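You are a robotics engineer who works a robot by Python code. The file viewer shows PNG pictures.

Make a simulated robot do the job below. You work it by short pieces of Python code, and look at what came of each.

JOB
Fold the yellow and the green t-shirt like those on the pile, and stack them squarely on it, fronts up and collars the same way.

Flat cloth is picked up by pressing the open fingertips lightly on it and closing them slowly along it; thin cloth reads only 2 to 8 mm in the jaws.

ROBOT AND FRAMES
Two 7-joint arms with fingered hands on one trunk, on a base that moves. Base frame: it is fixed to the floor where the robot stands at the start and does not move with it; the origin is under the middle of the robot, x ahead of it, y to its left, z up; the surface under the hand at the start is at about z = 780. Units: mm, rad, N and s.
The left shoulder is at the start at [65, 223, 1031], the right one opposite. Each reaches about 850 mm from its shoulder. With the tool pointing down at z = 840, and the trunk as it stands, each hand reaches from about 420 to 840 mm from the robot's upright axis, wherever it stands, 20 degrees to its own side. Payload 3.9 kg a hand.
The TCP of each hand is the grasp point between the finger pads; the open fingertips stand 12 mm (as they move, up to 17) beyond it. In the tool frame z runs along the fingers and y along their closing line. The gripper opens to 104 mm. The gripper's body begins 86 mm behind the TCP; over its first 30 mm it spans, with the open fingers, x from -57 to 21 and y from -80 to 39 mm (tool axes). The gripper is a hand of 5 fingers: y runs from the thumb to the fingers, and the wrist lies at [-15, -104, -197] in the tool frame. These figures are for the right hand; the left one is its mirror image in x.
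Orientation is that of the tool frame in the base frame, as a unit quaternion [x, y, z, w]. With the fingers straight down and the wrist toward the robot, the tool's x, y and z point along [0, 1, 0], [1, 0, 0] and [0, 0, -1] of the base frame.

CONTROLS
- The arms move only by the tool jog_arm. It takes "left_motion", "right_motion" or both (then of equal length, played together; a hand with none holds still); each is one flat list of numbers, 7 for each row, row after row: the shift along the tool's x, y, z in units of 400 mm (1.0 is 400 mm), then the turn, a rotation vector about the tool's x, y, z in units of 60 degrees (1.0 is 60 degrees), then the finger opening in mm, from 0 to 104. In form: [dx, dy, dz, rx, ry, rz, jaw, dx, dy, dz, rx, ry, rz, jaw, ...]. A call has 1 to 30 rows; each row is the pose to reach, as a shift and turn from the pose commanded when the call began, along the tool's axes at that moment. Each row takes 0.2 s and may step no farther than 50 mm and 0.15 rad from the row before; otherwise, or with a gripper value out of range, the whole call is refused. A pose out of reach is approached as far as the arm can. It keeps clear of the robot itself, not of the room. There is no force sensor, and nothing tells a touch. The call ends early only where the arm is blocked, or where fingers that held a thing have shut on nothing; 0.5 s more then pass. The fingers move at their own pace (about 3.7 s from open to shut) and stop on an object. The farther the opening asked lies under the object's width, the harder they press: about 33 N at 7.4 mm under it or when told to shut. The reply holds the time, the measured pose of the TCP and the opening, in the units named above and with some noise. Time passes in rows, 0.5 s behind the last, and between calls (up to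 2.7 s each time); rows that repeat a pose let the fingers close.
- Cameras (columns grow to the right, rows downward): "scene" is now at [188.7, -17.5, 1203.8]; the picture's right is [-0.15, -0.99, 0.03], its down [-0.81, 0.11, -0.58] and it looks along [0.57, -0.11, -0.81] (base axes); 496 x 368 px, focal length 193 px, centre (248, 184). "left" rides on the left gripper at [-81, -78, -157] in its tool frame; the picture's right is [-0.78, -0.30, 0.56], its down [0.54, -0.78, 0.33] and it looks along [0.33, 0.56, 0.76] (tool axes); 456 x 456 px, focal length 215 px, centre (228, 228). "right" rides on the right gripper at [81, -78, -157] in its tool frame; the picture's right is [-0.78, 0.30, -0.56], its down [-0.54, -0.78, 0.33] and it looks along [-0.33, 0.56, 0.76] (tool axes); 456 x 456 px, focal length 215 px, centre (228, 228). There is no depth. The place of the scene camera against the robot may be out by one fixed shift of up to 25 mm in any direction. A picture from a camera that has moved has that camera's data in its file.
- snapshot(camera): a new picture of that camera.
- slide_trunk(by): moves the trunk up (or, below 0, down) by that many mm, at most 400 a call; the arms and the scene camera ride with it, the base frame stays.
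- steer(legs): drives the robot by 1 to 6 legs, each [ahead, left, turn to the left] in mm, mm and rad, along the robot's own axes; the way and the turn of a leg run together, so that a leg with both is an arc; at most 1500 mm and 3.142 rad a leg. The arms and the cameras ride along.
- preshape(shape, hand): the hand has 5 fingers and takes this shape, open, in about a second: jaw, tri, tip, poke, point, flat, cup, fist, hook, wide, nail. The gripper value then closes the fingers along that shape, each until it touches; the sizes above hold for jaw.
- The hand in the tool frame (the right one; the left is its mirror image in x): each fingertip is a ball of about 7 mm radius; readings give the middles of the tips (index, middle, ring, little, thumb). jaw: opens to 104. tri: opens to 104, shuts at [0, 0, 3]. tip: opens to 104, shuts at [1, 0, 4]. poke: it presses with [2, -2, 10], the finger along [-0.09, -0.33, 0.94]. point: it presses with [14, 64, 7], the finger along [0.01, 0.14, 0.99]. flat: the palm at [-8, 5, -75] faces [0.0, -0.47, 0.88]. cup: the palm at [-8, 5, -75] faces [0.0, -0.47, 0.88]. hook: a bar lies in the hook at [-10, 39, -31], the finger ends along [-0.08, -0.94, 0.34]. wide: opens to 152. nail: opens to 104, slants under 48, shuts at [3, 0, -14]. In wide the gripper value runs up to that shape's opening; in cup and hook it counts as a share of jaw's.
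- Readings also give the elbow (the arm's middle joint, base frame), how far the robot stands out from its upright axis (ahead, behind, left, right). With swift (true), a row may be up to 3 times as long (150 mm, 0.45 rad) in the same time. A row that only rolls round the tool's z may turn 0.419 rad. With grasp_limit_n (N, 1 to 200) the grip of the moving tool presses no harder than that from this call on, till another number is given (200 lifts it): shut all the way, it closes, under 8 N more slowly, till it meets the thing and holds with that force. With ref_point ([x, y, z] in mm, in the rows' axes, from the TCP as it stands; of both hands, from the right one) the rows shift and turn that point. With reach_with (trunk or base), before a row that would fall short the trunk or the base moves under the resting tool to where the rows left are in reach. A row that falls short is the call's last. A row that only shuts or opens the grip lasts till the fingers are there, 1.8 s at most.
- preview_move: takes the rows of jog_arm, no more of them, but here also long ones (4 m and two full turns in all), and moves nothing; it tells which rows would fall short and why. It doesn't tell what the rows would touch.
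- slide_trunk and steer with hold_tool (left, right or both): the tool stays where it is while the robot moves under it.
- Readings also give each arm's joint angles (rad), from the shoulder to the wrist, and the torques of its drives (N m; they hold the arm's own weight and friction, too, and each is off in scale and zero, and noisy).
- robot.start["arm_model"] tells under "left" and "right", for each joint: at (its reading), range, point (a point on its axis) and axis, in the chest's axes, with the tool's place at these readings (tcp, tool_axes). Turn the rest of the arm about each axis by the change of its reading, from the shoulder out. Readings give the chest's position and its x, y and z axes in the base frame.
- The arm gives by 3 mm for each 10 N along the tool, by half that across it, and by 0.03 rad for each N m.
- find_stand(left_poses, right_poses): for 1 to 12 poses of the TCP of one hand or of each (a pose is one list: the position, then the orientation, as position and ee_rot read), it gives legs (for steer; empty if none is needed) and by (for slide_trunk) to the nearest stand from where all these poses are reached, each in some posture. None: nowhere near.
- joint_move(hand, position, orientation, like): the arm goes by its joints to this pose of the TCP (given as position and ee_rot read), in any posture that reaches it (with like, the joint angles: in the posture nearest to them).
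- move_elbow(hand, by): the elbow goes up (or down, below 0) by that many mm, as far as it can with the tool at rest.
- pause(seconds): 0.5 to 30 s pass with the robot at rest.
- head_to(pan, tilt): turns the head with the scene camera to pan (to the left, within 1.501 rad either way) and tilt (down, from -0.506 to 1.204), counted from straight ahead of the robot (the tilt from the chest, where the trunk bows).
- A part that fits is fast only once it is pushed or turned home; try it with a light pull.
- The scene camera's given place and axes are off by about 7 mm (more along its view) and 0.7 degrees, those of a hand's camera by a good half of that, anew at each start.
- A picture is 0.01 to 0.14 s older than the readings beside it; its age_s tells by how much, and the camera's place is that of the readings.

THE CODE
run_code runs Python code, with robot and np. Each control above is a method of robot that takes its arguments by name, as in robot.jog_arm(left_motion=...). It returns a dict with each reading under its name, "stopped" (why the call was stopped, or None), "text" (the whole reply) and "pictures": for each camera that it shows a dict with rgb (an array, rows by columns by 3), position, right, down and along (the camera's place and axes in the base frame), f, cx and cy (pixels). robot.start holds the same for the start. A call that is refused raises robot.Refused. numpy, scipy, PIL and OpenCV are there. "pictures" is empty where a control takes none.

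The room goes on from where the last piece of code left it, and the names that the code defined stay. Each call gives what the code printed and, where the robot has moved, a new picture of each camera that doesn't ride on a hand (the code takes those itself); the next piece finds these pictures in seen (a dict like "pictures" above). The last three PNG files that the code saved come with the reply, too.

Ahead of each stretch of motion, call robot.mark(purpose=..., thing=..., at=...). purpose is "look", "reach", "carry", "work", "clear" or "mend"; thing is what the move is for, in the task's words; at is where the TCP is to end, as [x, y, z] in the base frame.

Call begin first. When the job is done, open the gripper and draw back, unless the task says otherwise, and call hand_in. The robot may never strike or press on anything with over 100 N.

Request:
begin()

```text
The code runs in /workdir/runs/start0.
t: 0.0
left_position: [592.6, 118.1, 1031.3]
left_ee_rot: [0.707, 0.707, -0.001, -0.001]
left_grip_width: 103.7
left_shape: jaw
left_fingertips: [[-6.0, 58.3, 3.0], [10.9, 59.7, 4.0], [27.7, 59.4, -0.2], [44.1, 56.4, -19.1], [0.0, -58.1, 1.8]]
left_joint angles: [1.932, 0.51, -1.169, 1.571, 1.155, -1.71, 0.946]
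left_joint torques: [12.52, -0.46, 6.33, -0.57, -0.36, 0.42, -0.05]
left_elbow: [355.0, 367.0, 1088.0]
right_position: [445.7, -223.6, 1019.2]
right_ee_rot: [0.707, 0.707, 0.0, -0.001]
right_grip_width: 103.7
right_shape: jaw
right_fingertips: [[5.8, 58.2, 3.0], [-10.6, 58.5, 4.0], [-27.8, 59.5, 0.6], [-43.1, 55.8, -19.6], [0.0, -59.4, 2.1]]
right_joint angles: [0.01, 2.351, 0.585, 2.162, 1.812, -0.979, 1.044]
right_joint torques: [7.47, 5.98, 5.45, -4.58, -0.63, 0.32, 0.05]
right_elbow: [125.0, -448.0, 1262.0]
trunk travel left (down, up): [-158.0, 234.0]
robot x, y, heading: [1.2, 1.4, -0.007]
stands out: [670.0, 430.0, 440.0, 530.0]
chest position: [27.9, -0.6, 1038.2]
chest axes: [[0.9808, 0.0001, -0.1948], [0.0, 1.0, 0.0005], [0.1948, -0.0005, 0.9808]]
head pan, tilt: [-0.159, 0.756]
at 0 s; pictures: scene
```

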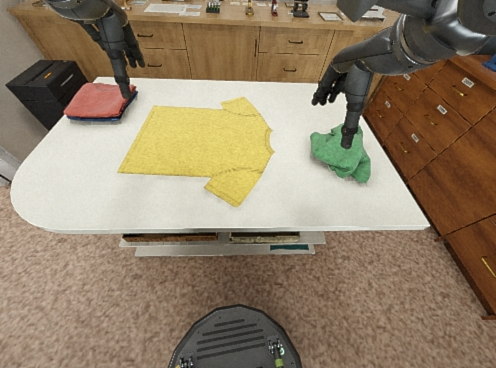

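```python
import numpy as np, cv2, os
from PIL import Image
print(robot.start.keys())
print(robot.start.get('arm_model'))
def save(p,name,sc=2):
    im=Image.fromarray(np.asarray(p['rgb']).astype(np.uint8))
    im=im.resize((im.width*sc,im.height*sc),Image.LANCZOS); im.save(name)
P={}
for c in ['scene','left','right']:
    r=robot.snapshot(camera=c)
    P[c]=r['pictures'][c]
    print({k:v for k,v in P[c].items() if k!='rgb'})
    save(P[c],c+'.png',3 if c=='scene' else 2)
print(r['text'])
print(os.getcwd())
```

```text
dict_keys(['stopped', 'text', 't', 'left_position', 'left_ee_rot', 'left_grip_width', 'left_shape', 'left_fingertips', 'left_joint angles', 'left_joint torques', 'left_elbow', 'right_position', 'right_ee_rot', 'right_grip_width', 'right_shape', 'right_fingertips', 'right_joint angles', 'right_joint torques', 'right_elbow', 'trunk travel left (down, up)', 'robot x, y, heading', 'stands out', 'chest position', 'chest axes', 'head pan, tilt', 'pictures', 'arm_model'])
{'left': {'at': [1.93278, 0.51033, -1.16955, 1.57027, 1.15454, -1.71025, 0.94614], 'range': [[-1.15192, 2.96706], [-0.40143, 2.56563], [-2.56563, 2.56563], [0.03491, 2.51327], [-2.86234, 2.86234], [-2.00713, 2.00713], [-3.00197, 3.00197]], 'point': [[38.0, 154.1, 0.3], [38.0, 223.6, 0.2], [118.1, 271.6, 30.7], [310.8, 367.6, 112.4], [354.3, 299.7, 169.5], [412.2, 134.6, 277.5], [453.2, 134.5, 240.9]], 'axis': [[-0.0001, -1.0, 0.0005], [-0.3559, 0.0005, 0.9345], [-0.8155, -0.4885, -0.3103], [0.5059, -0.3413, -0.7922], [-0.2815, 0.8028, -0.5256], [-0.5412, -0.5851, -0.6039], [-0.7455, 0.0018, 0.6665]], 'slides': [False, False, False, False, False, False, False], 'tcp': [553.0, 119.2, 104.4], 'tool_axes': [[0.001, 1.0, -0.0015], [0.9809, -0.0007, 0.1943], [0.1943, -0.0016, -0.9809]]}, 'right': {'at':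 [0.0103, 2.35096, 0.58399, 2.16334, 1.812, -0.97983, 1.04423], 'range': [[-1.15192, 2.96706], [-0.40143, 2.56563], [-2.56563, 2.56563], [0.03491, 2.51327], [-2.86234, 2.86234], [-2.00713, 2.00713], [-3.00197, 3.00197]], 'point': [[37.9, -153.0, 0.4], [37.9, -222.5, 0.5], [37.1, -292.3, 69.6], [51.7, -447.5, 239.0], [127.9, -385.4, 249.4], [270.4, -237.6, 237.2], [311.4, -237.6, 200.5]], 'axis': [[-0.0001, -1.0, 0.0005], [-0.9999, 0.0001, -0.0122], [-0.0086, -0.7104, 0.7037], [-0.5585, 0.5872, 0.5859], [0.6929, 0.7185, -0.0597], [0.5763, -0.5021, 0.6448], [0.7459, 0.0007, -0.666]], 'slides': [False, False, False, False, False, False, False], 'tcp': [411.2, -222.5, 64.0], 'tool_axes': [[-0.0009, 1.0, 0.0002], [0.9808, 0.0008, 0.1949], [0.1949, 0.0003, -0.9808]]}}
{'position': array([ 188.7,  -17.5, 1203.8]), 'right': array([-0.1545, -0.9875,  0.0302]), 'down': array([-0.806 ,  0.1083, -0.5819]), 'along': array([ 0.5714, -0.1142, -0.8127]), 'f': 192.7, 'cx': 248.0, 'cy': 184.0, 'age_s': 0.023}
{'position': array([ 513.6,   37.4, 1187.7]), 'right': array([-0.2986, -0.7771, -0.554 ]), 'down': array([-0.7784,  0.5342, -0.3297]), 'along': array([ 0.5522,  0.3329, -0.7645]), 'f': 215.0, 'cx': 228.0, 'cy': 228.0, 'age_s': 0.02}
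{'position': array([ 367.7, -143. , 1176.5]), 'right': array([ 0.2994, -0.7757,  0.5555]), 'down': array([-0.7772, -0.536 , -0.3297]), 'along': array([ 0.5535, -0.333 , -0.7634]), 'f': 215.0, 'cx': 228.0, 'cy': 228.0, 'age_s': 0.018}
taken
/workdir/runs/start0
at 0 s; pictures: scene.png, left.png, right.png
```

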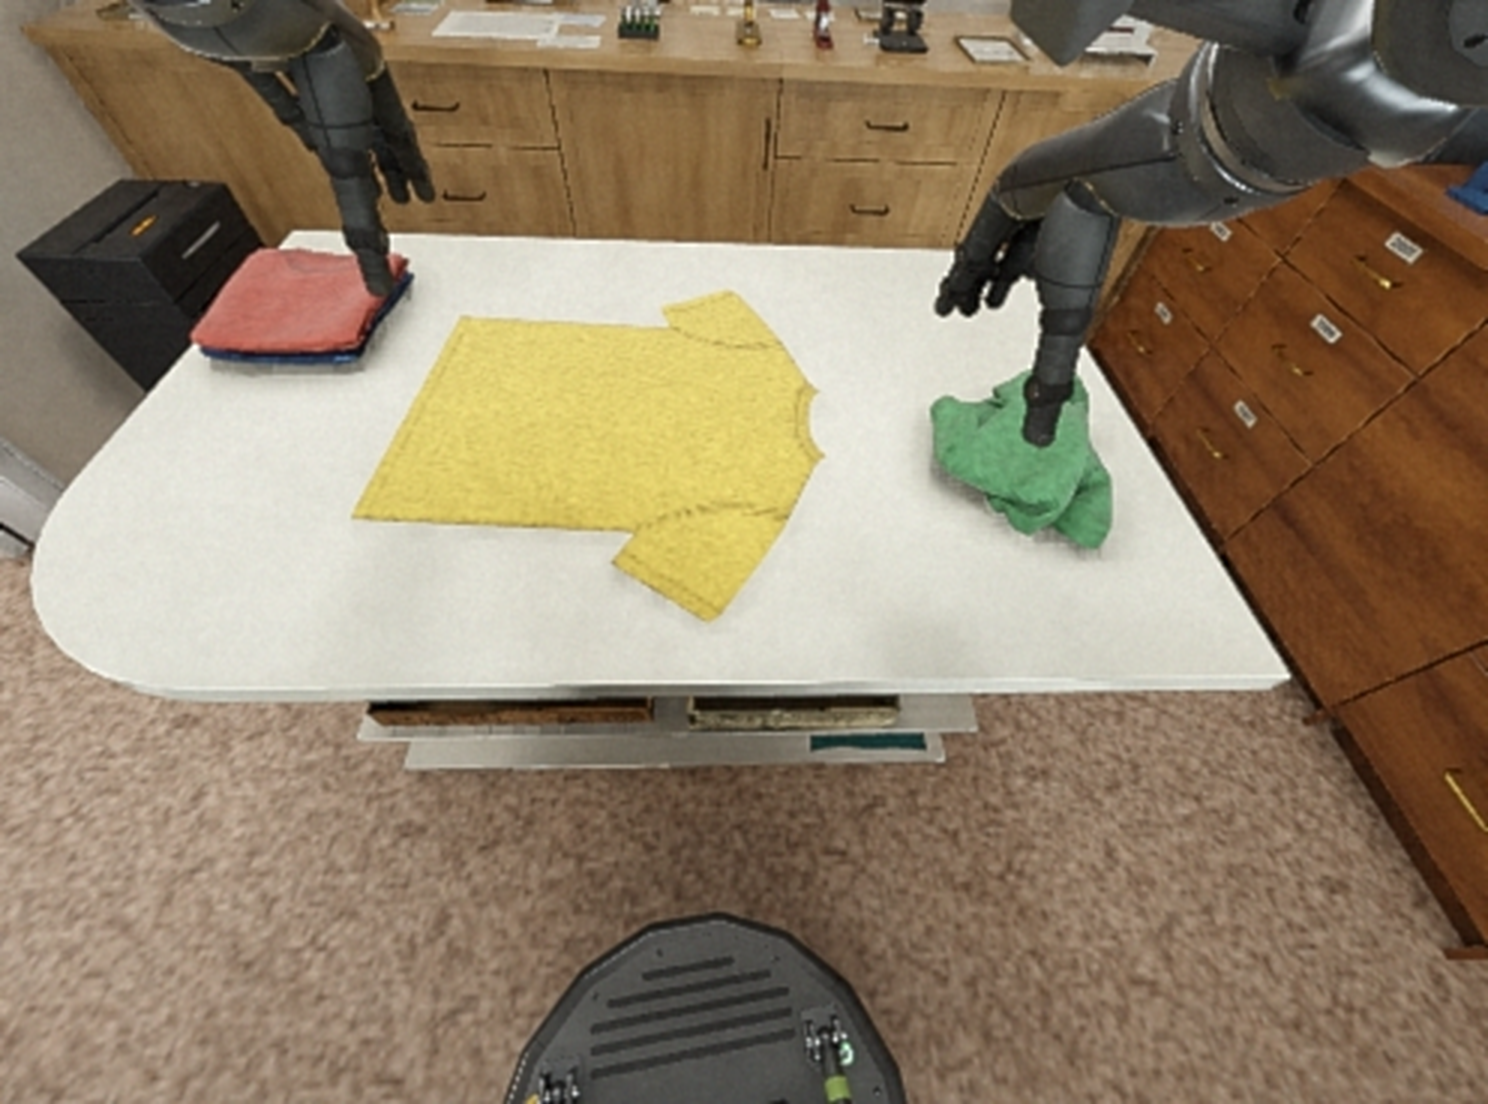

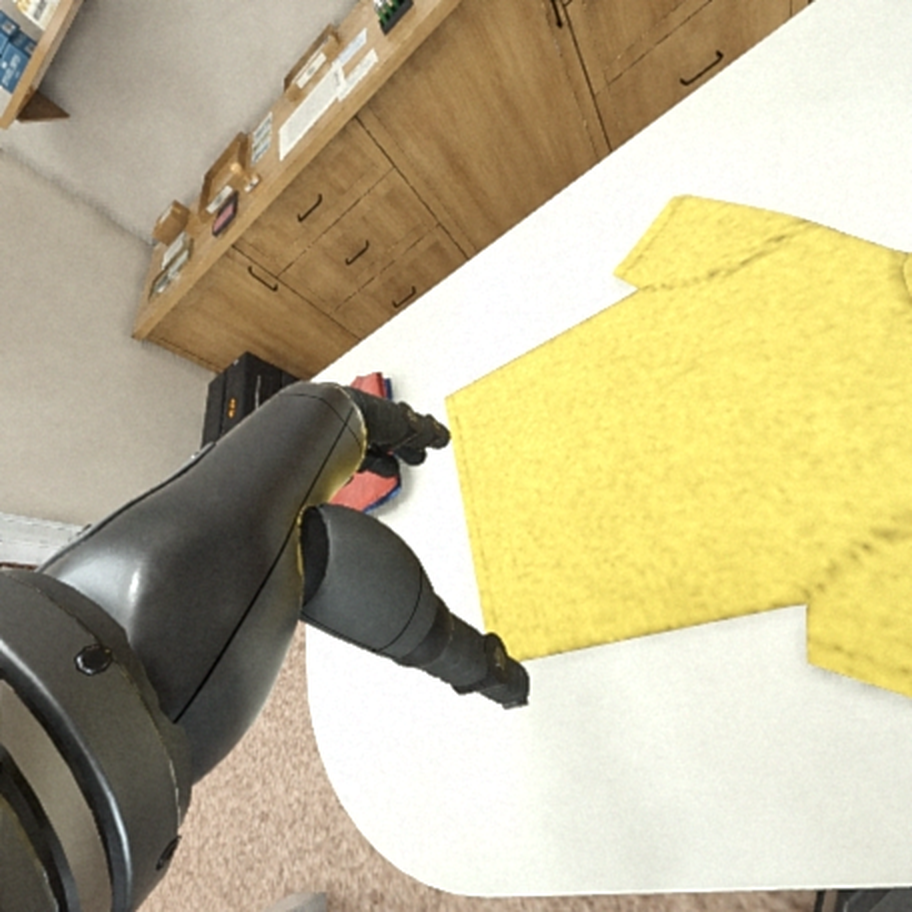

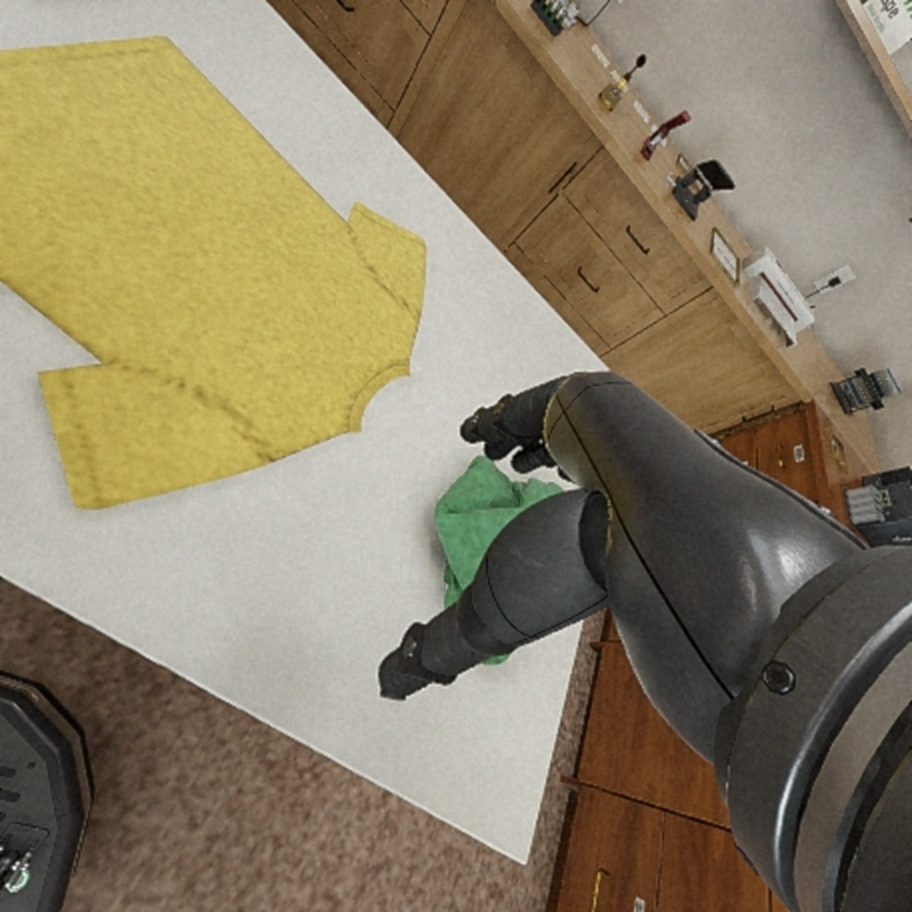

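```python
from scipy.spatial.transform import Rotation as Rot, Slerp
def ray(p,u,v):
    d=np.asarray(p['along'])+np.asarray(p['right'])*(u-p['cx'])/p['f']+np.asarray(p['down'])*(v-p['cy'])/p['f']
    return d
def bp(p,u,v,z=780):
    d=ray(p,u,v); o=np.asarray(p['position']); return o+d*(z-o[2])/d[2]
def proj(p,X):
    X=np.asarray(X,float)-np.asarray(p['position'])
    a=X@np.asarray(p['along'])
    return np.stack([p['cx']+p['f']*(X@np.asarray(p['right']))/a, p['cy']+p['f']*(X@np.asarray(p['down']))/a],-1),a
def tri(obs):
    A=np.zeros((3,3));b=np.zeros(3)
    for p,u,v in obs:
        d=ray(p,u,v);d/=np.linalg.norm(d);M=np.eye(3)-np.outer(d,d);A+=M;b+=M@np.asarray(p['position'])
    X=np.linalg.solve(A,b)
    return X,[np.round(proj(p,X)[0]-[u,v],1) for p,u,v in obs]
def top(p,name=None,z=780,xr=(250,1150),yr=(-800,900),s=0.8,grid=100):
    xs=np.arange(xr[1],xr[0],-1/s); ys=np.arange(yr[1],yr[0],-1/s)
    Y,X=np.meshgrid(ys,xs); G=np.stack([X,Y,np.full_like(X,z)],-1)
    uv,a=proj(p,G); uv[a<=0]=-100
    im=cv2.remap(np.ascontiguousarray(p['rgb']).astype(np.uint8),uv[...,0].astype(np.float32),uv[...,1].astype(np.float32),cv2.INTER_CUBIC)
    if grid:
        ov=im.copy()
        for x in range(int(np.ceil(xr[0]/grid)*grid),int(xr[1]),grid):
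            r=int(round((xr[1]-x)*s)); cv2.line(ov,(0,r),(im.shape[1],r),(0,0,255),1)
        for y in range(int(np.ceil(yr[0]/grid)*grid),int(yr[1]),grid):
            c=int(round((yr[1]-y)*s)); cv2.line(ov,(c,0),(c,im.shape[0]),(0,0,255),1)
        im=cv2.addWeighted(im,0.75,ov,0.25,0)
        for x in range(int(np.ceil(xr[0]/grid)*grid),int(xr[1]),grid):
            r=int(round((xr[1]-x)*s)); cv2.putText(im,str(x),(2,r-2),0,0.4,(255,0,0),1)
        for y in range(int(np.ceil(yr[0]/grid)*grid),int(yr[1]),grid):
            c=int(round((yr[1]-y)*s)); cv2.putText(im,str(y),(c+2,12),0,0.4,(255,0,0),1)
    if name: Image.fromarray(im).save(name)
    return im
for c in P: top(P[c],'top_'+c+'.png')
```

```text
at 0 s; pictures: top_scene.png, top_left.png, top_right.png
```

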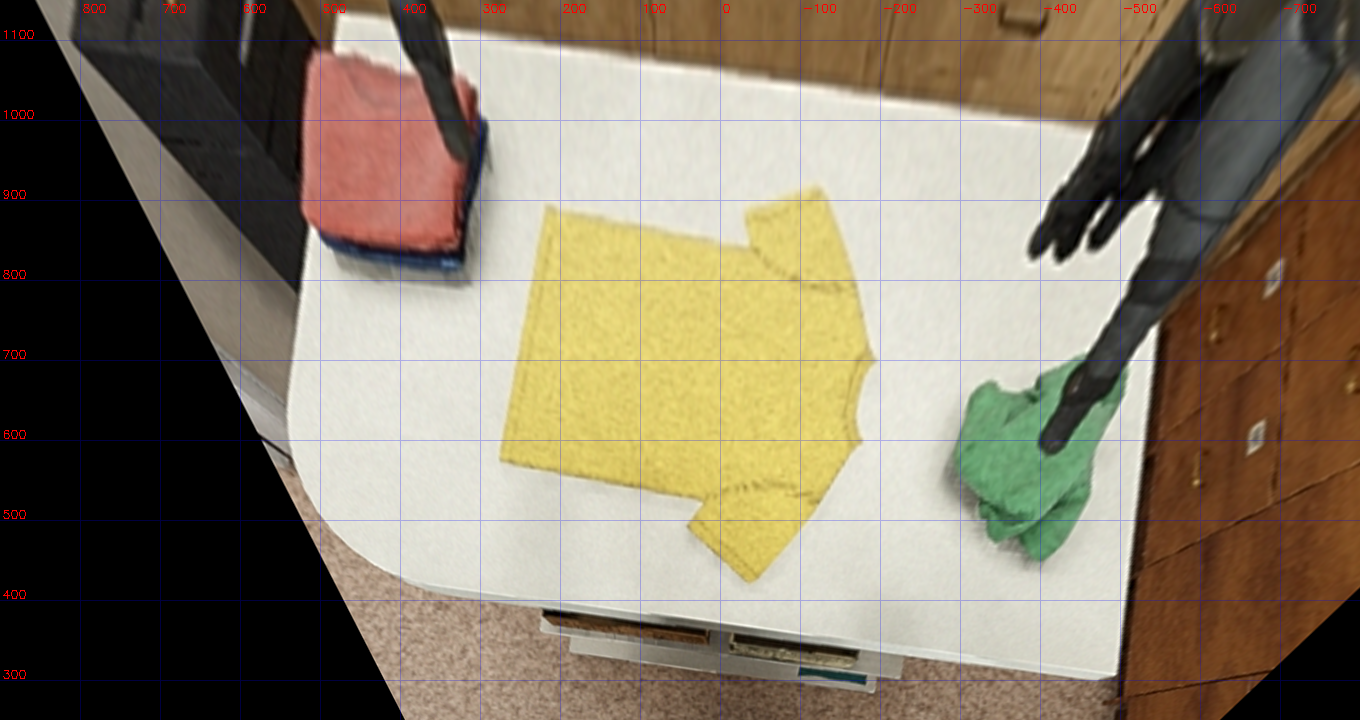

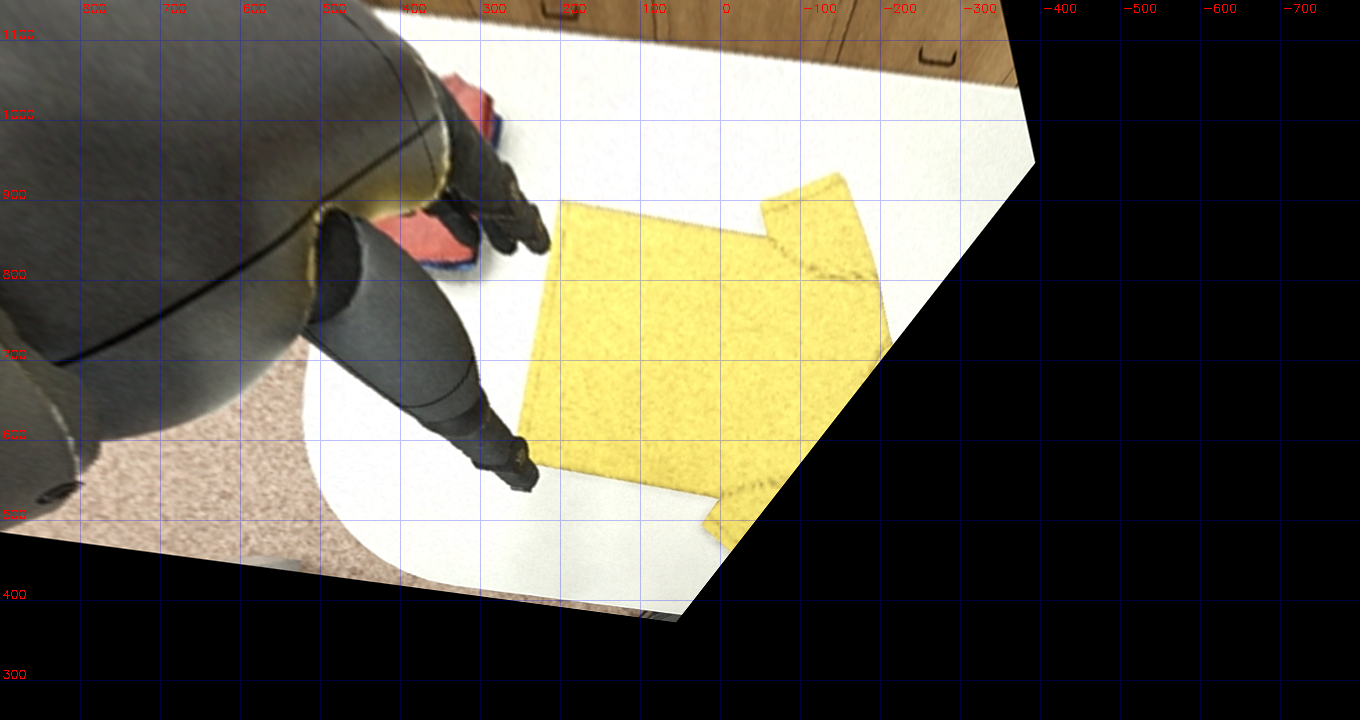

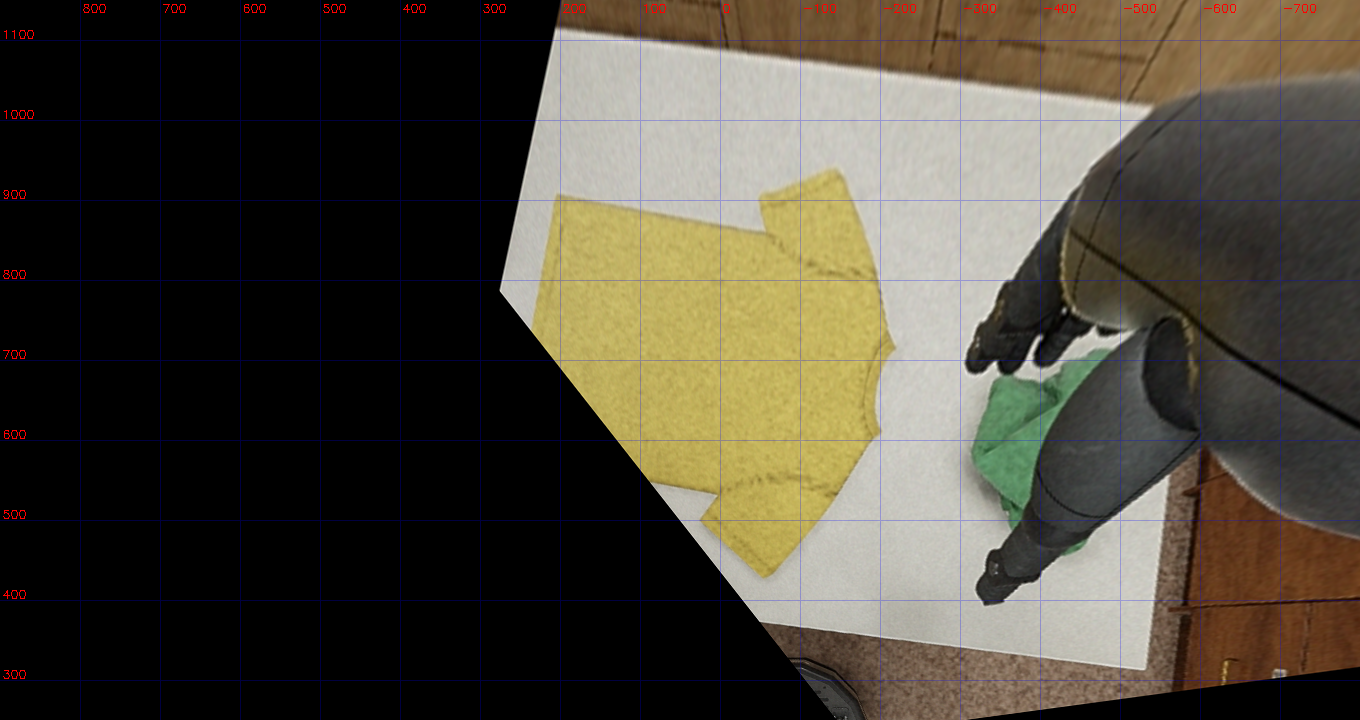

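```python
Lf=dict(fh=(446,399),fa=(637,290),fsl=(614,272),fsu=(682,195),na=(806,604),nsl=(807,662))
Rf=dict(fh=(165,37),fa=(347,222),fsl=(357,203),fsu=(426,243),cf=(410,375),cn=(361,432),na=(103,362),nsl=(39,373),nsu=(78,509),tc=(526,863))
Sf=dict(fh=(461,317),fa=(671,328),fsl=(662,307),fsu=(732,291),cf=(818,391),cn=(825,458),na=(634,533),nsl=(612,564),nsu=(711,622),nh=(353,517),tc=(1288,679))
for k in Lf:
    X,e=tri([(P['left'],Lf[k][0]/2,Lf[k][1]/2),(P['right'],Rf[k][0]/2,Rf[k][1]/2)])
    print(k,np.round(X),e)
for k in Sf:
    print(k,np.round(bp(P['scene'],Sf[k][0]/3,Sf[k][1]/3,783)), np.round(bp(P['right'],Rf[k][0]/2,Rf[k][1]/2,783)) if k in Rf else None, np.round(bp(P['left'],Lf[k][0]/2,Lf[k][1]/2,783)) if k in Lf else None)
def crop(p,box,name,sc=8):
    im=Image.fromarray(np.asarray(p['rgb']).astype(np.uint8)).crop(box)
    im=im.resize((im.width*sc,im.height*sc),Image.BICUBIC); im.save(name)
crop(P['scene'],(50,65,160,140),'c1.png',10)
crop(P['scene'],(290,110,390,195),'c2.png',10)
crop(P['right'],(140,150,260,260),'c3.png',8)
```

```text
fh [886. 193. 792.] [array([ 0. , -0.8]), array([-1. ,  0.1])]
fa [855. -58. 782.] [array([ 0. , -1.1]), array([-0.8,  0.3])]
fsl [893. -52. 785.] [array([-0. , -0.9]), array([-0.7,  0.3])]
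fsu [ 919. -150.  790.] [array([ 0. , -1.1]), array([-0.7,  0.3])]
na [528.   1. 788.] [array([ 0.1, -1.7]), array([-1.8,  0.2])]
nsl [496.  23. 787.] [array([ 0.1, -1.5]), array([-1.8,  0.2])]
fh [883. 214. 783.] [901. 201. 783.] [892. 198. 783.]
fa [832. -40. 783.] [857. -59. 783.] [852. -56. 783.]
fsl [878. -32. 783.] [899. -52. 783.] [893. -51. 783.]
fsu [ 906. -126.  783.] [ 933. -151.  783.] [ 924. -152.  783.]
cf [ 694. -194.  783.] [ 713. -220.  783.] None
cn [ 590. -177.  783.] [ 608. -203.  783.] None
na [519.  19. 783.] [532.   1. 783.] [526.   2. 783.]
nsl [487.  40. 783.] [499.  23. 783.] [495.  24. 783.]
nsu [418. -39. 783.] [427. -57. 783.] None
nh [571. 271. 783.] None None
tc [ 304. -488.  783.] [ 314. -529.  783.] None
at 0 s; pictures: c1.png, c2.png, c3.png
```

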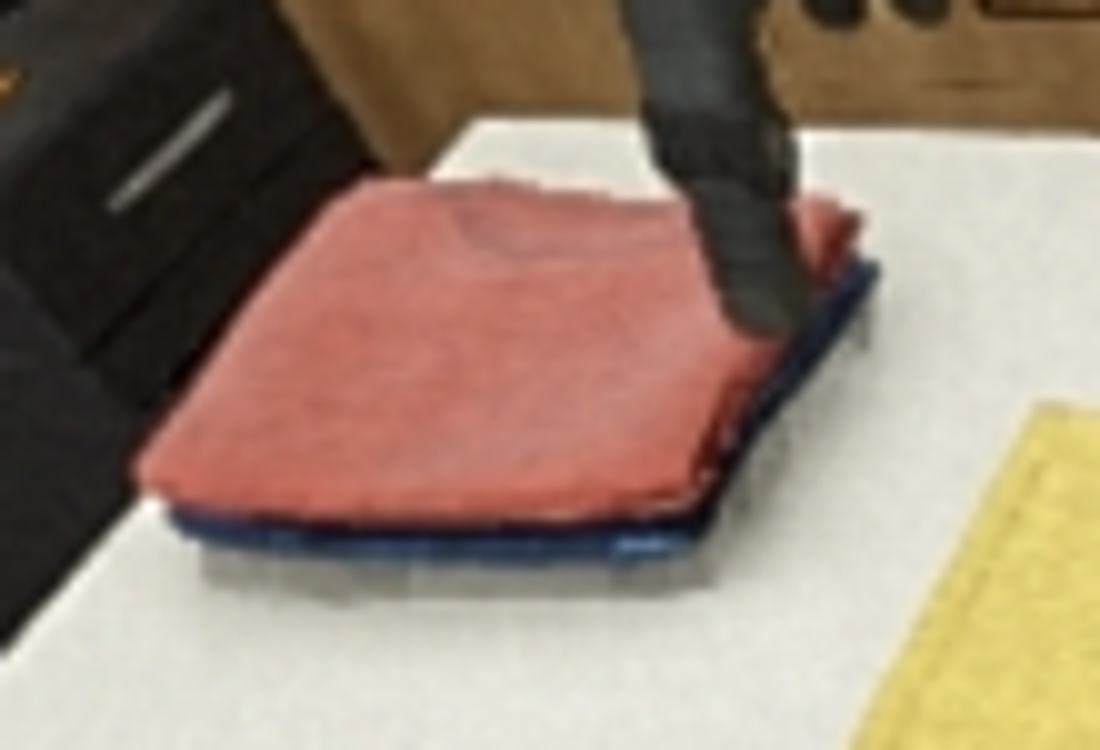

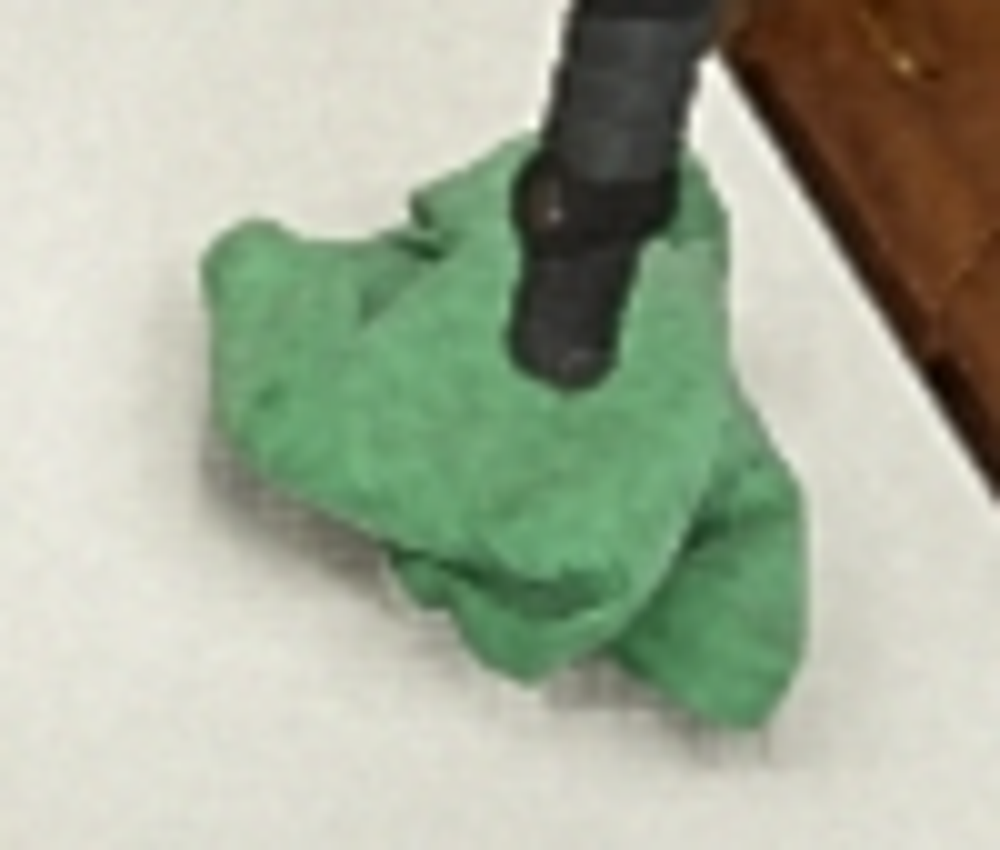

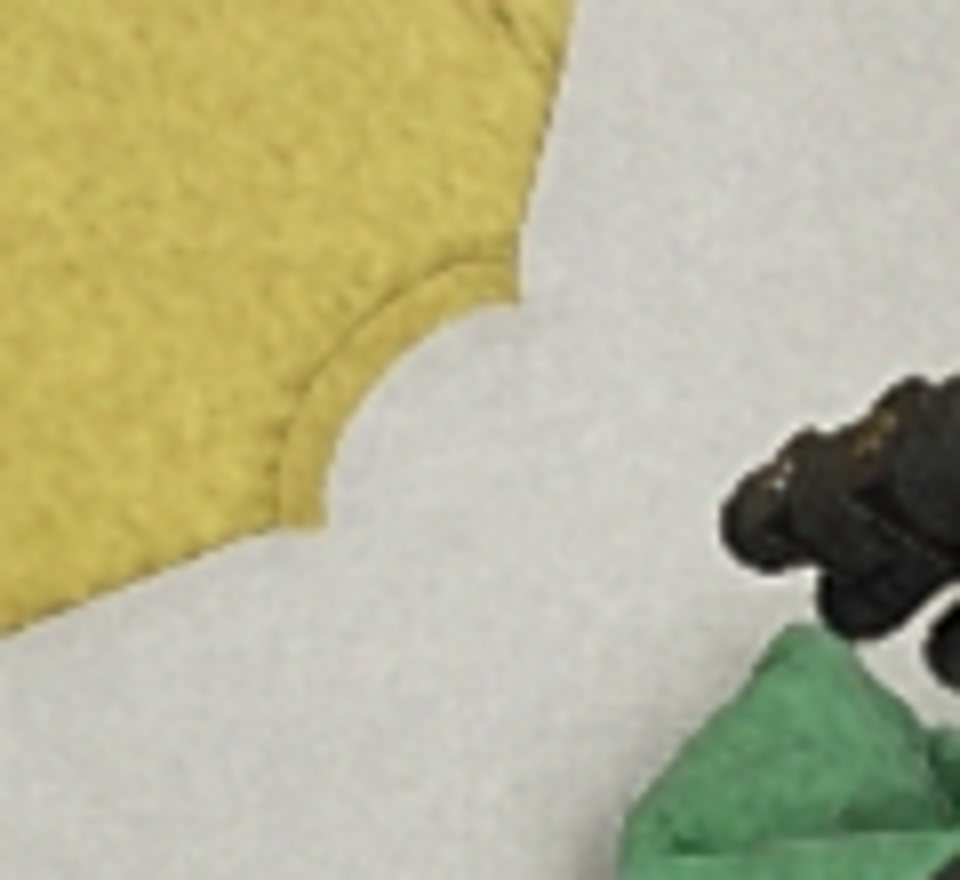

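```python
from scipy.optimize import least_squares
def corr(p,c):
    # c: shift (base axes at heading 0) , rotvec in camera axes
    q=dict(p); M=np.stack([p['right'],p['down'],p['along']],1)
    M2=M@Rot.from_rotvec(c[3:6]).as_matrix()
    q['right'],q['down'],q['along']=M2.T
    q['position']=np.asarray(p['position'])+c[:3]
    return q
keys=list(Sf)
def res(v):
    cs,cl,cr=v[:6],v[6:12],v[12:18]; z=v[18]; XY=v[19:].reshape(-1,2)
    out=[]
    for cam,F,c,s in (('scene',Sf,cs,3),('left',Lf,cl,2),('right',Rf,cr,2)):
        q=corr(P[cam],c)
        for i,k in enumerate(keys):
            if k in F:
                X=np.r_[XY[i],z-(4 if k=='tc' else 0)]
                out+=list((proj(q,X)[0]-np.array(F[k])/s)/0.5)
    out+=list(cs[:3]/14)+list(cs[3:]/0.009)+list(cl[:3]/3)+list(cl[3:]/0.005)+list(cr[:3]/3)+list(cr[3:]/0.005)+[(z-784)/5]
    return np.array(out)
v0=np.r_[np.zeros(18),784,np.concatenate([bp(P['scene'],Sf[k][0]/3,Sf[k][1]/3,783)[:2] for k in keys])]
s=least_squares(res,v0,x_scale='jac'); v=s.x
np.set_printoptions(suppress=True,precision=3,linewidth=160)
print(v[:6],v[6:12],v[12:18],v[18],s.cost)
CAL=dict(scene=v[:6],left=v[6:12],right=v[12:18])
YP={k:v[19:].reshape(-1,2)[i] for i,k in enumerate(keys)}
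for k in YP: print(k,np.round(YP[k]))
Q={c:corr(P[c],CAL[c]) for c in P}
crop(P['left'],(150,170,230,270),'c3.png',10)
for z in (800,810,820,830):
    print(z,[np.round(bp(Q['scene'],50+u/10,65+v_/10,z)[:2]) for u,v_ in [(135,470),(700,500),(860,212),(350,182)]])
```

```text
[  2.387 -11.881  11.542   0.001   0.012  -0.007] [ 1.354 -0.998  0.337  0.    -0.002 -0.001] [-1.464  1.544 -0.808 -0.001  0.    -0.001] 783.8354471422372 10.047303452730459
fh [895. 199.]
fa [853. -57.]
fsl [895. -51.]
fsu [ 927. -151.]
cf [ 710. -218.]
cn [ 605. -201.]
na [528.   2.]
nsl [497.  23.]
nsu [425. -56.]
nh [579. 257.]
tc [ 312. -531.]
800 [array([857., 480.]), array([823., 294.]), array([1012.,  274.]), array([1049.,  471.])]
810 [array([841., 468.]), array([808., 287.]), array([992., 267.]), array([1028.,  459.])]
820 [array([825., 456.]), array([793., 279.]), array([972., 260.]), array([1008.,  447.])]
830 [array([809., 444.]), array([778., 271.]), array([953., 252.]), array([987., 435.])]
at 0 s; pictures: c3.png
```

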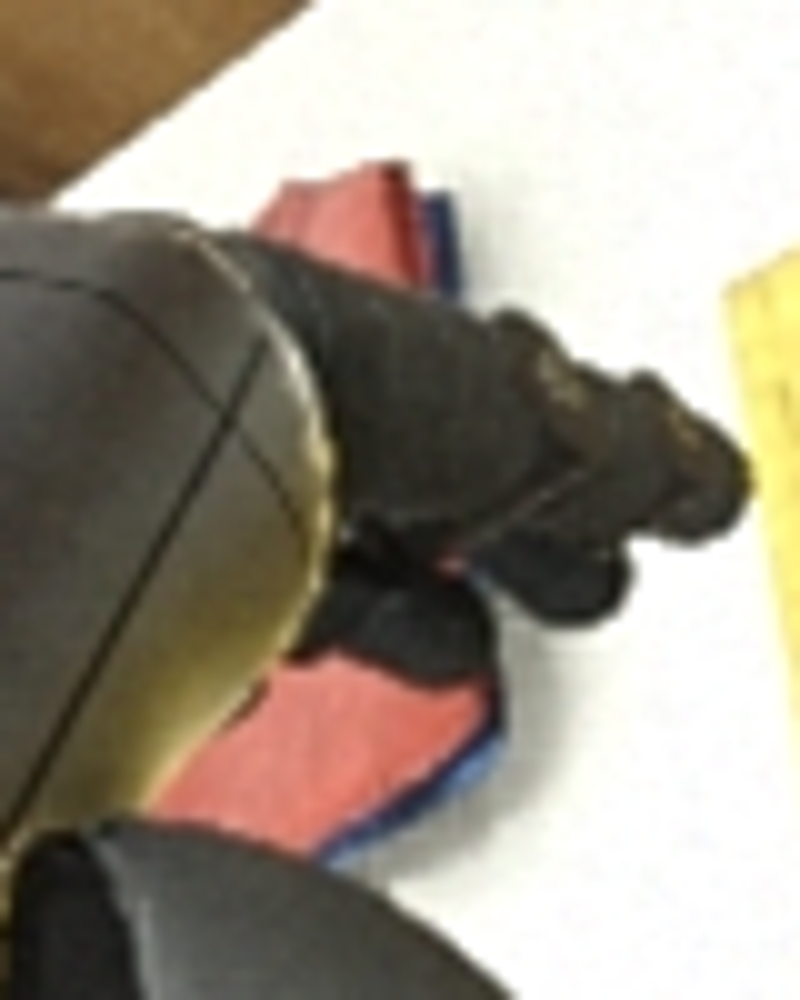

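```python
for a,b in [((190.5,186.3),(136,86.2)),((198.8,239),(120,114)),((195.3,189.5),(137.8,91.5)),((200.3,245),(120.5,120))]:
    X,e=tri([(Q['left'],*a),(Q['scene'],*b)]); print(np.round(X),e)
# shelf corner
crop(P['left'],(390,430,456,456),'c3.png',10)
def pose_R(yaw=0,pitch=0,roll=0):
    # yaw about base z; pitch>0: fingers lean away along the tool's y (wrist back); roll about tool y
    R0=np.array([[0,1,0],[1,0,0],[0,0,-1.]]).T
    return Rot.from_euler('z',yaw,degrees=True)*Rot.from_matrix(R0)*Rot.from_euler('x',-pitch,degrees=True)*Rot.from_euler('y',roll,degrees=True)
print(pose_R(0,20).as_matrix())
def ps(p,R): return list(map(float,p))+list(map(float,R.as_quat()))
for l,r in [(([585,245,790],pose_R(-10)),([520,-100,790],pose_R(-10))),(([890,190,790],pose_R(-10)),([850,-165,790],pose_R(-10)))]:
    print(robot.find_stand(left_poses=[ps(*l)],right_poses=[ps(*r)]))
```

```text
[984. 264. 814.] [array([-0.,  0.]), array([0., 0.])]
[810. 286. 812.] [array([-0.1,  0. ]), array([0.1, 0. ])]
[988. 266. 791.] [array([-0.3,  0.2]), array([0.3, 0.1])]
[805. 295. 795.] [array([ 1. , -0.4]), array([-1. , -0.2])]
[[ 0.     0.94   0.342]
 [ 1.     0.     0.   ]
 [ 0.     0.342 -0.94 ]]
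{'stopped': None, 'text': 'legs: []\nby: 0.0', 'legs': [], 'by': 0.0, 'pictures': {}}
{'stopped': None, 'text': 'legs: [[225.0, 0.0, 0.0]]\nby: 0.0', 'legs': [[225.0, 0.0, 0.0]], 'by': 0.0, 'pictures': {}}
at 0 s; pictures: scene, c3.png
```

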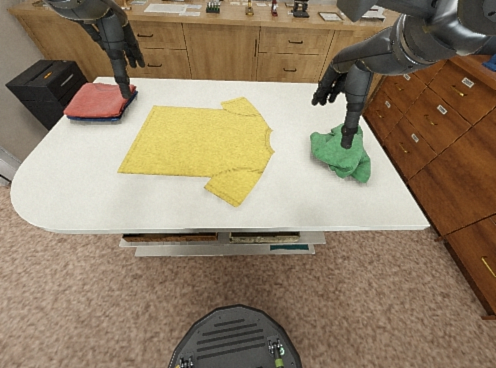

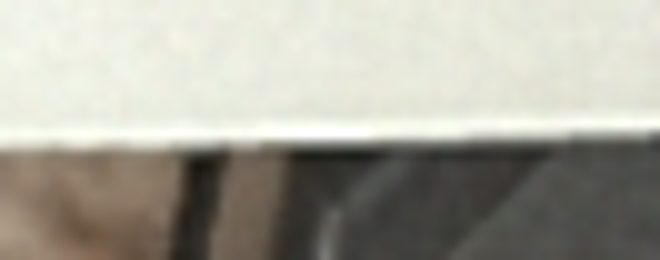

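```python
AM=robot.start['arm_model']
def rotm(a,t):
    a=a/np.linalg.norm(a);K=np.array([[0,-a[2],a[1]],[a[2],0,-a[0]],[-a[1],a[0],0]]);return np.eye(3)+np.sin(t)*K+(1-np.cos(t))*K@K
def fk_chest(h,q):
    m=AM[h];R=np.eye(3);t=np.zeros(3);pts=[];axs=[]
    for i in range(7):
        p=np.array(m['point'][i]);a=np.array(m['axis'][i])
        pts.append(R@p+t);axs.append(R@a/np.linalg.norm(a))
        Ri=rotm(a,q[i]-m['at'][i]); t=t+R@(p-Ri@p); R=R@Ri
    return R@np.array(m['tcp'])+t, R@np.array(m['tool_axes']).T, np.array(pts),np.array(axs)
def chest_of(r): return np.array(r['chest position']),np.array(r['chest axes']).T
def ik(h,p,R,q0,ch,it=80):
    cp,cR=ch; pt=cR.T@(np.array(p,float)-cp); Rt=cR.T@R.as_matrix()
    lo,hi=np.array(AM[h]['range']).T; q=np.array(q0,float); mid=(lo+hi)/2; 
    for k in range(it):
        x,Rx,pts,axs=fk_chest(h,q)
        e=np.r_[(pt-x)/300,Rot.from_matrix(Rt@Rx.T).as_rotvec()]
        J=np.vstack([np.cross(axs,x-pts).T/300,axs.T])
        Jp=J.T@np.linalg.inv(J@J.T+0.002*np.eye(6))
        u=(q-mid)/(hi-lo)*2
        g=-0.3*u**5 if k<it-15 else 0*u
        dq=Jp@e+(np.eye(7)-np.linalg.pinv(J)@J)@g
        n=np.abs(dq).max()
        if n>0.3: dq*=0.3/n
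        q=np.clip(q+dq,lo,hi)
        if n<1e-4: break
    x,Rx,pts,axs=fk_chest(h,q)
    return q,np.linalg.norm(pt-x),np.linalg.norm(Rot.from_matrix(Rt@Rx.T).as_rotvec()),np.minimum(q-lo,hi-q).min(),cp+cR@pts[3]
r0=robot.start; ch0=chest_of(r0)
for h in ('left','right'):
    x,Rx,pts,axs=fk_chest(h,r0[h+'_joint angles']); print(ch0[0]+ch0[1]@x, r0[h+'_position'], np.linalg.norm(pts[3]-pts[1]),np.linalg.norm(pts[5]-pts[3]),Rx.T@(pts[5]-x))
def chest_at(x,y,hd,dz=0,ch=ch0,b0=(1.2,1.4,-0.007)):
    Rz=Rot.from_euler('z',hd-b0[2]).as_matrix()
    return Rz@(ch[0]-[b0[0],b0[1],0])+[x,y,dz],Rz@ch[1]
for bx in (0,80,130):
  ch=chest_at(bx,0,-0.12)
  for yaw in (-10,-40,-70,-100):
    for pit in (0,20,35):
        o=[]
        for p in ([890,190,790],[585,245,790]):
            q,e,er,m,el=ik('left',p,pose_R(yaw,pit),r0['left_joint angles'],ch); o.append((round(e),round(m,2),round(q[3],2)))
        print(bx,yaw,pit,o)
print(bp(Q['scene'],99.5,83,814),bp(Q['left'],178.5,188.5,814))
```

```text
[ 590.382  118.158 1032.683] [592.6, 118.1, 1031.3] 328.24484842626987 303.0329496628231 [  15.    -104.488 -197.176]
[ 444.145 -222.824 1021.348] [445.7, -223.6, 1019.2] 328.17325912132134 303.13518436499584 [ -14.939 -104.352 -197.321]
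0 -10 0 [(79, np.float64(0.0), np.float64(0.03)), (0, np.float64(0.63), np.float64(1.88))]
0 -10 20 [(22, np.float64(0.22), np.float64(0.26)), (0, np.float64(0.44), np.float64(2.07))]
0 -10 35 [(0, np.float64(0.38), np.float64(0.42)), (0, np.float64(0.39), np.float64(2.12))]
0 -40 0 [(105, np.float64(0.0), np.float64(0.03)), (0, np.float64(0.8), np.float64(1.72))]
0 -40 20 [(76, np.float64(0.0), np.float64(0.03)), (0, np.float64(0.69), np.float64(1.82))]
0 -40 35 [(65, np.float64(0.0), np.float64(0.03)), (0, np.float64(0.69), np.float64(1.83))]
0 -70 0 [(142, np.float64(0.31), np.float64(0.34)), (0, np.float64(0.76), np.float64(1.46))]
0 -70 20 [(137, np.float64(0.0), np.float64(0.03)), (0, np.float64(0.75), np.float64(1.43))]
0 -70 35 [(143, np.float64(0.3), np.float64(0.33)), (0, np.float64(0.65), np.float64(1.36))]
0 -100 0 [(178, np.float64(0.0), np.float64(0.03)), (0, np.float64(0.46), np.float64(1.17))]
0 -100 20 [(177, np.float64(0.07), np.float64(0.1)), (0, np.float64(0.32), np.float64(0.94))]
0 -100 35 [(219, np.float64(0.3), np.float64(0.33)), (0, np.float64(0.16), np.float64(0.69))]
80 -10 0 [(0, np.float64(0.42), np.float64(0.46)), (0, np.float64(0.33), np.float64(2.19))]
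80 -10 20 [(0, np.float64(0.99), np.float64(1.03)), (0, np.float64(0.17), np.float64(2.35))]
80 -10 35 [(0, np.float64(1.07), np.float64(1.17)), (0, np.float64(0.14), np.float64(2.37))]
80 -40 0 [(26, np.float64(0.3), np.float64(0.33)), (0, np.float64(0.48), np.float64(2.03))]
80 -40 20 [(0, np.float64(0.5), np.float64(0.53)), (0, np.float64(0.41), np.float64(2.11))]
80 -40 35 [(0, np.float64(0.65), np.float64(0.69)), (0, np.float64(0.42), np.float64(2.09))]
80 -70 0 [(68, np.float64(0.0), np.float64(0.03)), (0, np.float64(0.7), np.float64(1.82))]
80 -70 20 [(65, np.float64(0.3), np.float64(0.33)), (0, np.float64(0.74), np.float64(1.77))]
80 -70 35 [(68, np.float64(0.0), np.float64(0.03)), (0, np.float64(0.71), np.float64(1.69))]
80 -100 0 [(111, np.float64(0.3), np.float64(0.33)), (0, np.float64(0.57), np.float64(1.59))]
80 -100 20 [(133, np.float64(0.3), np.float64(0.33)), (0, np.float64(0.44), np.float64(1.4))]
80 -100 35 [(150, np.float64(0.0), np.float64(0.03)), (0, np.float64(0.31), np.float64(1.24))]
130 -10 0 [(0, np.float64(0.95), np.float64(0.99)), (0, np.float64(0.15), np.float64(2.36))]
130 -10 20 [(0, np.float64(1.14), np.float64(1.34)), (0, np.float64(0.01), np.float64(2.5))]
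130 -10 35 [(0, np.float64(1.07), np.float64(1.45)), (0, np.float64(0.01), np.float64(2.5))]
130 -40 0 [(0, np.float64(0.67), np.float64(0.7)), (0, np.float64(0.3), np.float64(2.21))]
130 -40 20 [(0, np.float64(0.98), np.float64(1.02)), (0, np.float64(0.25), np.float64(2.26))]
130 -40 35 [(0, np.float64(0.99), np.float64(1.09)), (0, np.float64(0.28), np.float64(2.23))]
130 -70 0 [(25, np.float64(0.3), np.float64(0.33)), (0, np.float64(0.51), np.float64(2.01))]
130 -70 20 [(19, np.float64(0.0), np.float64(0.03)), (0, np.float64(0.45), np.float64(1.95))]
130 -70 35 [(25, np.float64(0.3), np.float64(0.33)), (20, np.float64(0.0), np.float64(1.86))]
130 -100 0 [(69, np.float64(0.31), np.float64(0.35)), (0, np.float64(0.64), np.float64(1.8))]
130 -100 20 [(89, np.float64(0.0), np.float64(0.03)), (0, np.float64(0.5), np.float64(1.63))]
130 -100 35 [(108, np.float64(0.01), np.float64(0.04)), (0, np.float64(0.36), np.float64(1.48))]
[1017.886  402.412  814.   ] [1012.369  306.814  814.   ]
at 0 s; pictures: none, as the robot has not moved
```

```python
HH=('left','right')
ST={'r':r0}
CMD={h:[np.array(r0[h+'_position'],float),Rot.from_quat(r0[h+'_ee_rot']),104.0] for h in HH}
def sync(hs=HH):
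    r=ST['r']
    for h in hs:
        CMD[h][0]=np.array(r[h+'_position'],float); CMD[h][1]=Rot.from_quat(r[h+'_ee_rot'])
def show(r,tips=True):
    if r.get('stopped'): print('STOPPED:',r['stopped'])
    for h in HH:
        p=np.array(r[h+'_position']);R=Rot.from_quat(r[h+'_ee_rot'])
        s=f"{h:5s} p={np.round(p,1)} d={np.round(p-CMD[h][0],1)} dR={np.round((R*CMD[h][1].inv()).as_rotvec(),3)} w={r[h+'_grip_width']}"
        print(s)
        if tips:
            T=np.array(r[h+'_fingertips']); W=p+R.apply(T)
            print('   tips(tool) i,m,t',T[[0,1,4]].tolist(),' low z',np.round(W[:,2]-7,1),' q',r[h+'_joint angles'],' tau',r[h+'_joint torques'])
    print('t',r['t'],'base',r['robot x, y, heading'],'chest',r['chest position'])
def rows_of(h,poses):
    p0,R0,_=CMD[h]; out=[]
    for p,R,w in poses:
        out+=list(R0.inv().apply(np.array(p,float)-p0)/400)+list((R0.inv()*R).as_rotvec()/np.radians(60))+[float(np.clip(w,0,104))]
    return [float(x) for x in out]
def run(L=None,R=None,quiet=False,**kw):
    d={h:x for h,x in (('left',L),('right',R)) if x is not None}
    n=max(len(x) for x in d.values())
    for h in d: d[h]=list(d[h])+[d[h][-1]]*(n-len(d[h]))
    for i in range(0,n,30):
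        a={h+'_motion':rows_of(h,d[h][i:i+30]) for h in d}
        r=robot.jog_arm(**a,**kw); ST['r']=r
        for h in d:
            p,R_,w=d[h][i:i+30][-1]; CMD[h]=[np.array(p,float),R_,w]
        if r.get('stopped'):
            print(r['text'][:600]); break
    if not quiet: show(r)
    return r
def prev(L=None,R=None):
    a={h+'_motion':rows_of(h,x) for h,x in (('left',L),('right',R)) if x is not None}
    r=robot.preview_move(**a); print(r['text']); return r
from scipy.interpolate import PchipInterpolator
def path(h,wps,n,ease=True,start=None,ts=None):
    # smooth path through the waypoints (p,R,w), n rows
    W=[tuple(start or CMD[h])]+list(wps)
    Pp=np.array([np.array(w[0],float) for w in W]); R0=W[0][1]
    RV=np.array([(R0.inv()*w[1]).as_rotvec() for w in W]); J=np.array([w[2] for w in W],float)
    if ts is None:
        d=np.maximum(np.linalg.norm(np.diff(Pp,axis=0),axis=1),300*np.linalg.norm(np.diff(RV,axis=0),axis=1))+1e-3
        t=np.r_[0,np.cumsum(d)]/d.sum()
    else: t=np.r_[0,ts]
    u=np.arange(1,n+1)/n
    if ease: u=0.5*u+0.5*(3*u**2-2*u**3)
    f=PchipInterpolator(t,np.c_[Pp,RV,J]); V=f(u)
    return [(x[:3],R0*Rot.from_rotvec(x[3:6]),x[6]) for x in V]
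def steps(h,poses):
    W=[tuple(CMD[h])]+list(poses)
    return max(np.linalg.norm(np.array(b[0])-a[0]) for a,b in zip(W,W[1:])),max((a[1].inv()*b[1]).magnitude() for a,b in zip(W,W[1:]))
def simq(h,poses,ch=None,q=None,verbose=True):
    r=ST['r']; ch=ch or chest_of(r); q=r[h+'_joint angles'] if q is None else q; worst=(0,9)
    for p,R,w in poses:
        q,e,er,m,el=ik(h,p,R,q,ch,40); worst=(max(worst[0],e+er*200),min(worst[1],m))
    if verbose: print(h,'err %.1f margin %.2f'%worst,np.round(q,2),'elbow',np.round(el))
    return q,worst
def snap(c):
    p=robot.snapshot(camera=c)['pictures'][c]
    cc=CAL[c].copy()
    if c=='scene':
        cc[:3]=Rot.from_euler('z',ST['r']['robot x, y, heading'][2]).apply(cc[:3])
    else: cc[:3]=0
    return corr(p,cc)
class Fr:
    def __init__(s,H,C):
        s.H=np.array(H,float); d=np.array(C,float)-s.H; s.L=np.linalg.norm(d); s.a=d/s.L; s.b=np.array([-s.a[1],s.a[0]]); s.yaw=np.degrees(np.arctan2(s.b[1],s.b[0]))
    def p(s,ss,t,z): return np.r_[s.H+ss*s.a+t*s.b,z]
    def st(s,X): d=np.array(X[:2])-s.H; return np.round([d@s.a,d@s.b],1)
FY=Fr((YP['fh']+YP['nh'])/2,(YP['cf']+YP['cn'])/2); print(FY.H,FY.a,FY.b,FY.yaw,FY.L)
for k in YP: print(k,FY.st(YP[k]))
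y=FY.yaw
for yaw in (y,y+15,y+30):
    simq('right',path('right',[(FY.p(328,-228,797),pose_R(yaw),30)],8))
simq('right',path('right',[(FY.p(328,-228,797),pose_R(y+15),30),(FY.p(328,-94,900),pose_R(y+15,-25),0),(FY.p(328,40,805),pose_R(y+15,-50),0)],20))
simq('left',path('left',[(FY.p(20,-138,797),pose_R(y),30),(FY.p(20,-94,830),pose_R(y,-25),0),(FY.p(20,-60,805),pose_R(y,-50),0)],20))
```

```text
[736.935 227.886] [-0.179 -0.984] [ 0.984 -0.179] -10.290935734540076 444.78170184506934
fh [  0.4 160.7]
fa [259.7 165. ]
fsl [246.6 205.7]
fsu [338.8 254.5]
cf [443.9  53.1]
cn [445.6 -53.1]
na [ 259.9 -164.7]
nsl [ 244.2 -200. ]
nsu [ 335.5 -256.2]
nh [  -0.4 -160.7]
tc [ 822.5 -282.9]
right err 92.3 margin 0.00 [-1.15  2.57  1.25  2.17  0.97 -1.52  2.  ] elbow [ 344. -386. 1089.]
right err 39.7 margin 0.00 [-1.15  2.57  1.21  2.2   0.91 -1.32  1.77] elbow [ 345. -386. 1088.]
right err 11.3 margin 0.00 [-1.05  2.57  1.08  2.2   0.9  -1.04  1.57] elbow [ 337. -387. 1114.]
right err 450.2 margin 0.00 [-1.15  2.57  1.16  0.41  2.08 -1.62  0.28] elbow [ 345. -386. 1087.]
left err 65.6 margin 0.00 [ 1.75  0.01 -1.33  0.03  1.26 -1.73 -0.16] elbow [ 393.  208. 1030.]
at 0 s; pictures: none, as the robot has not moved
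```

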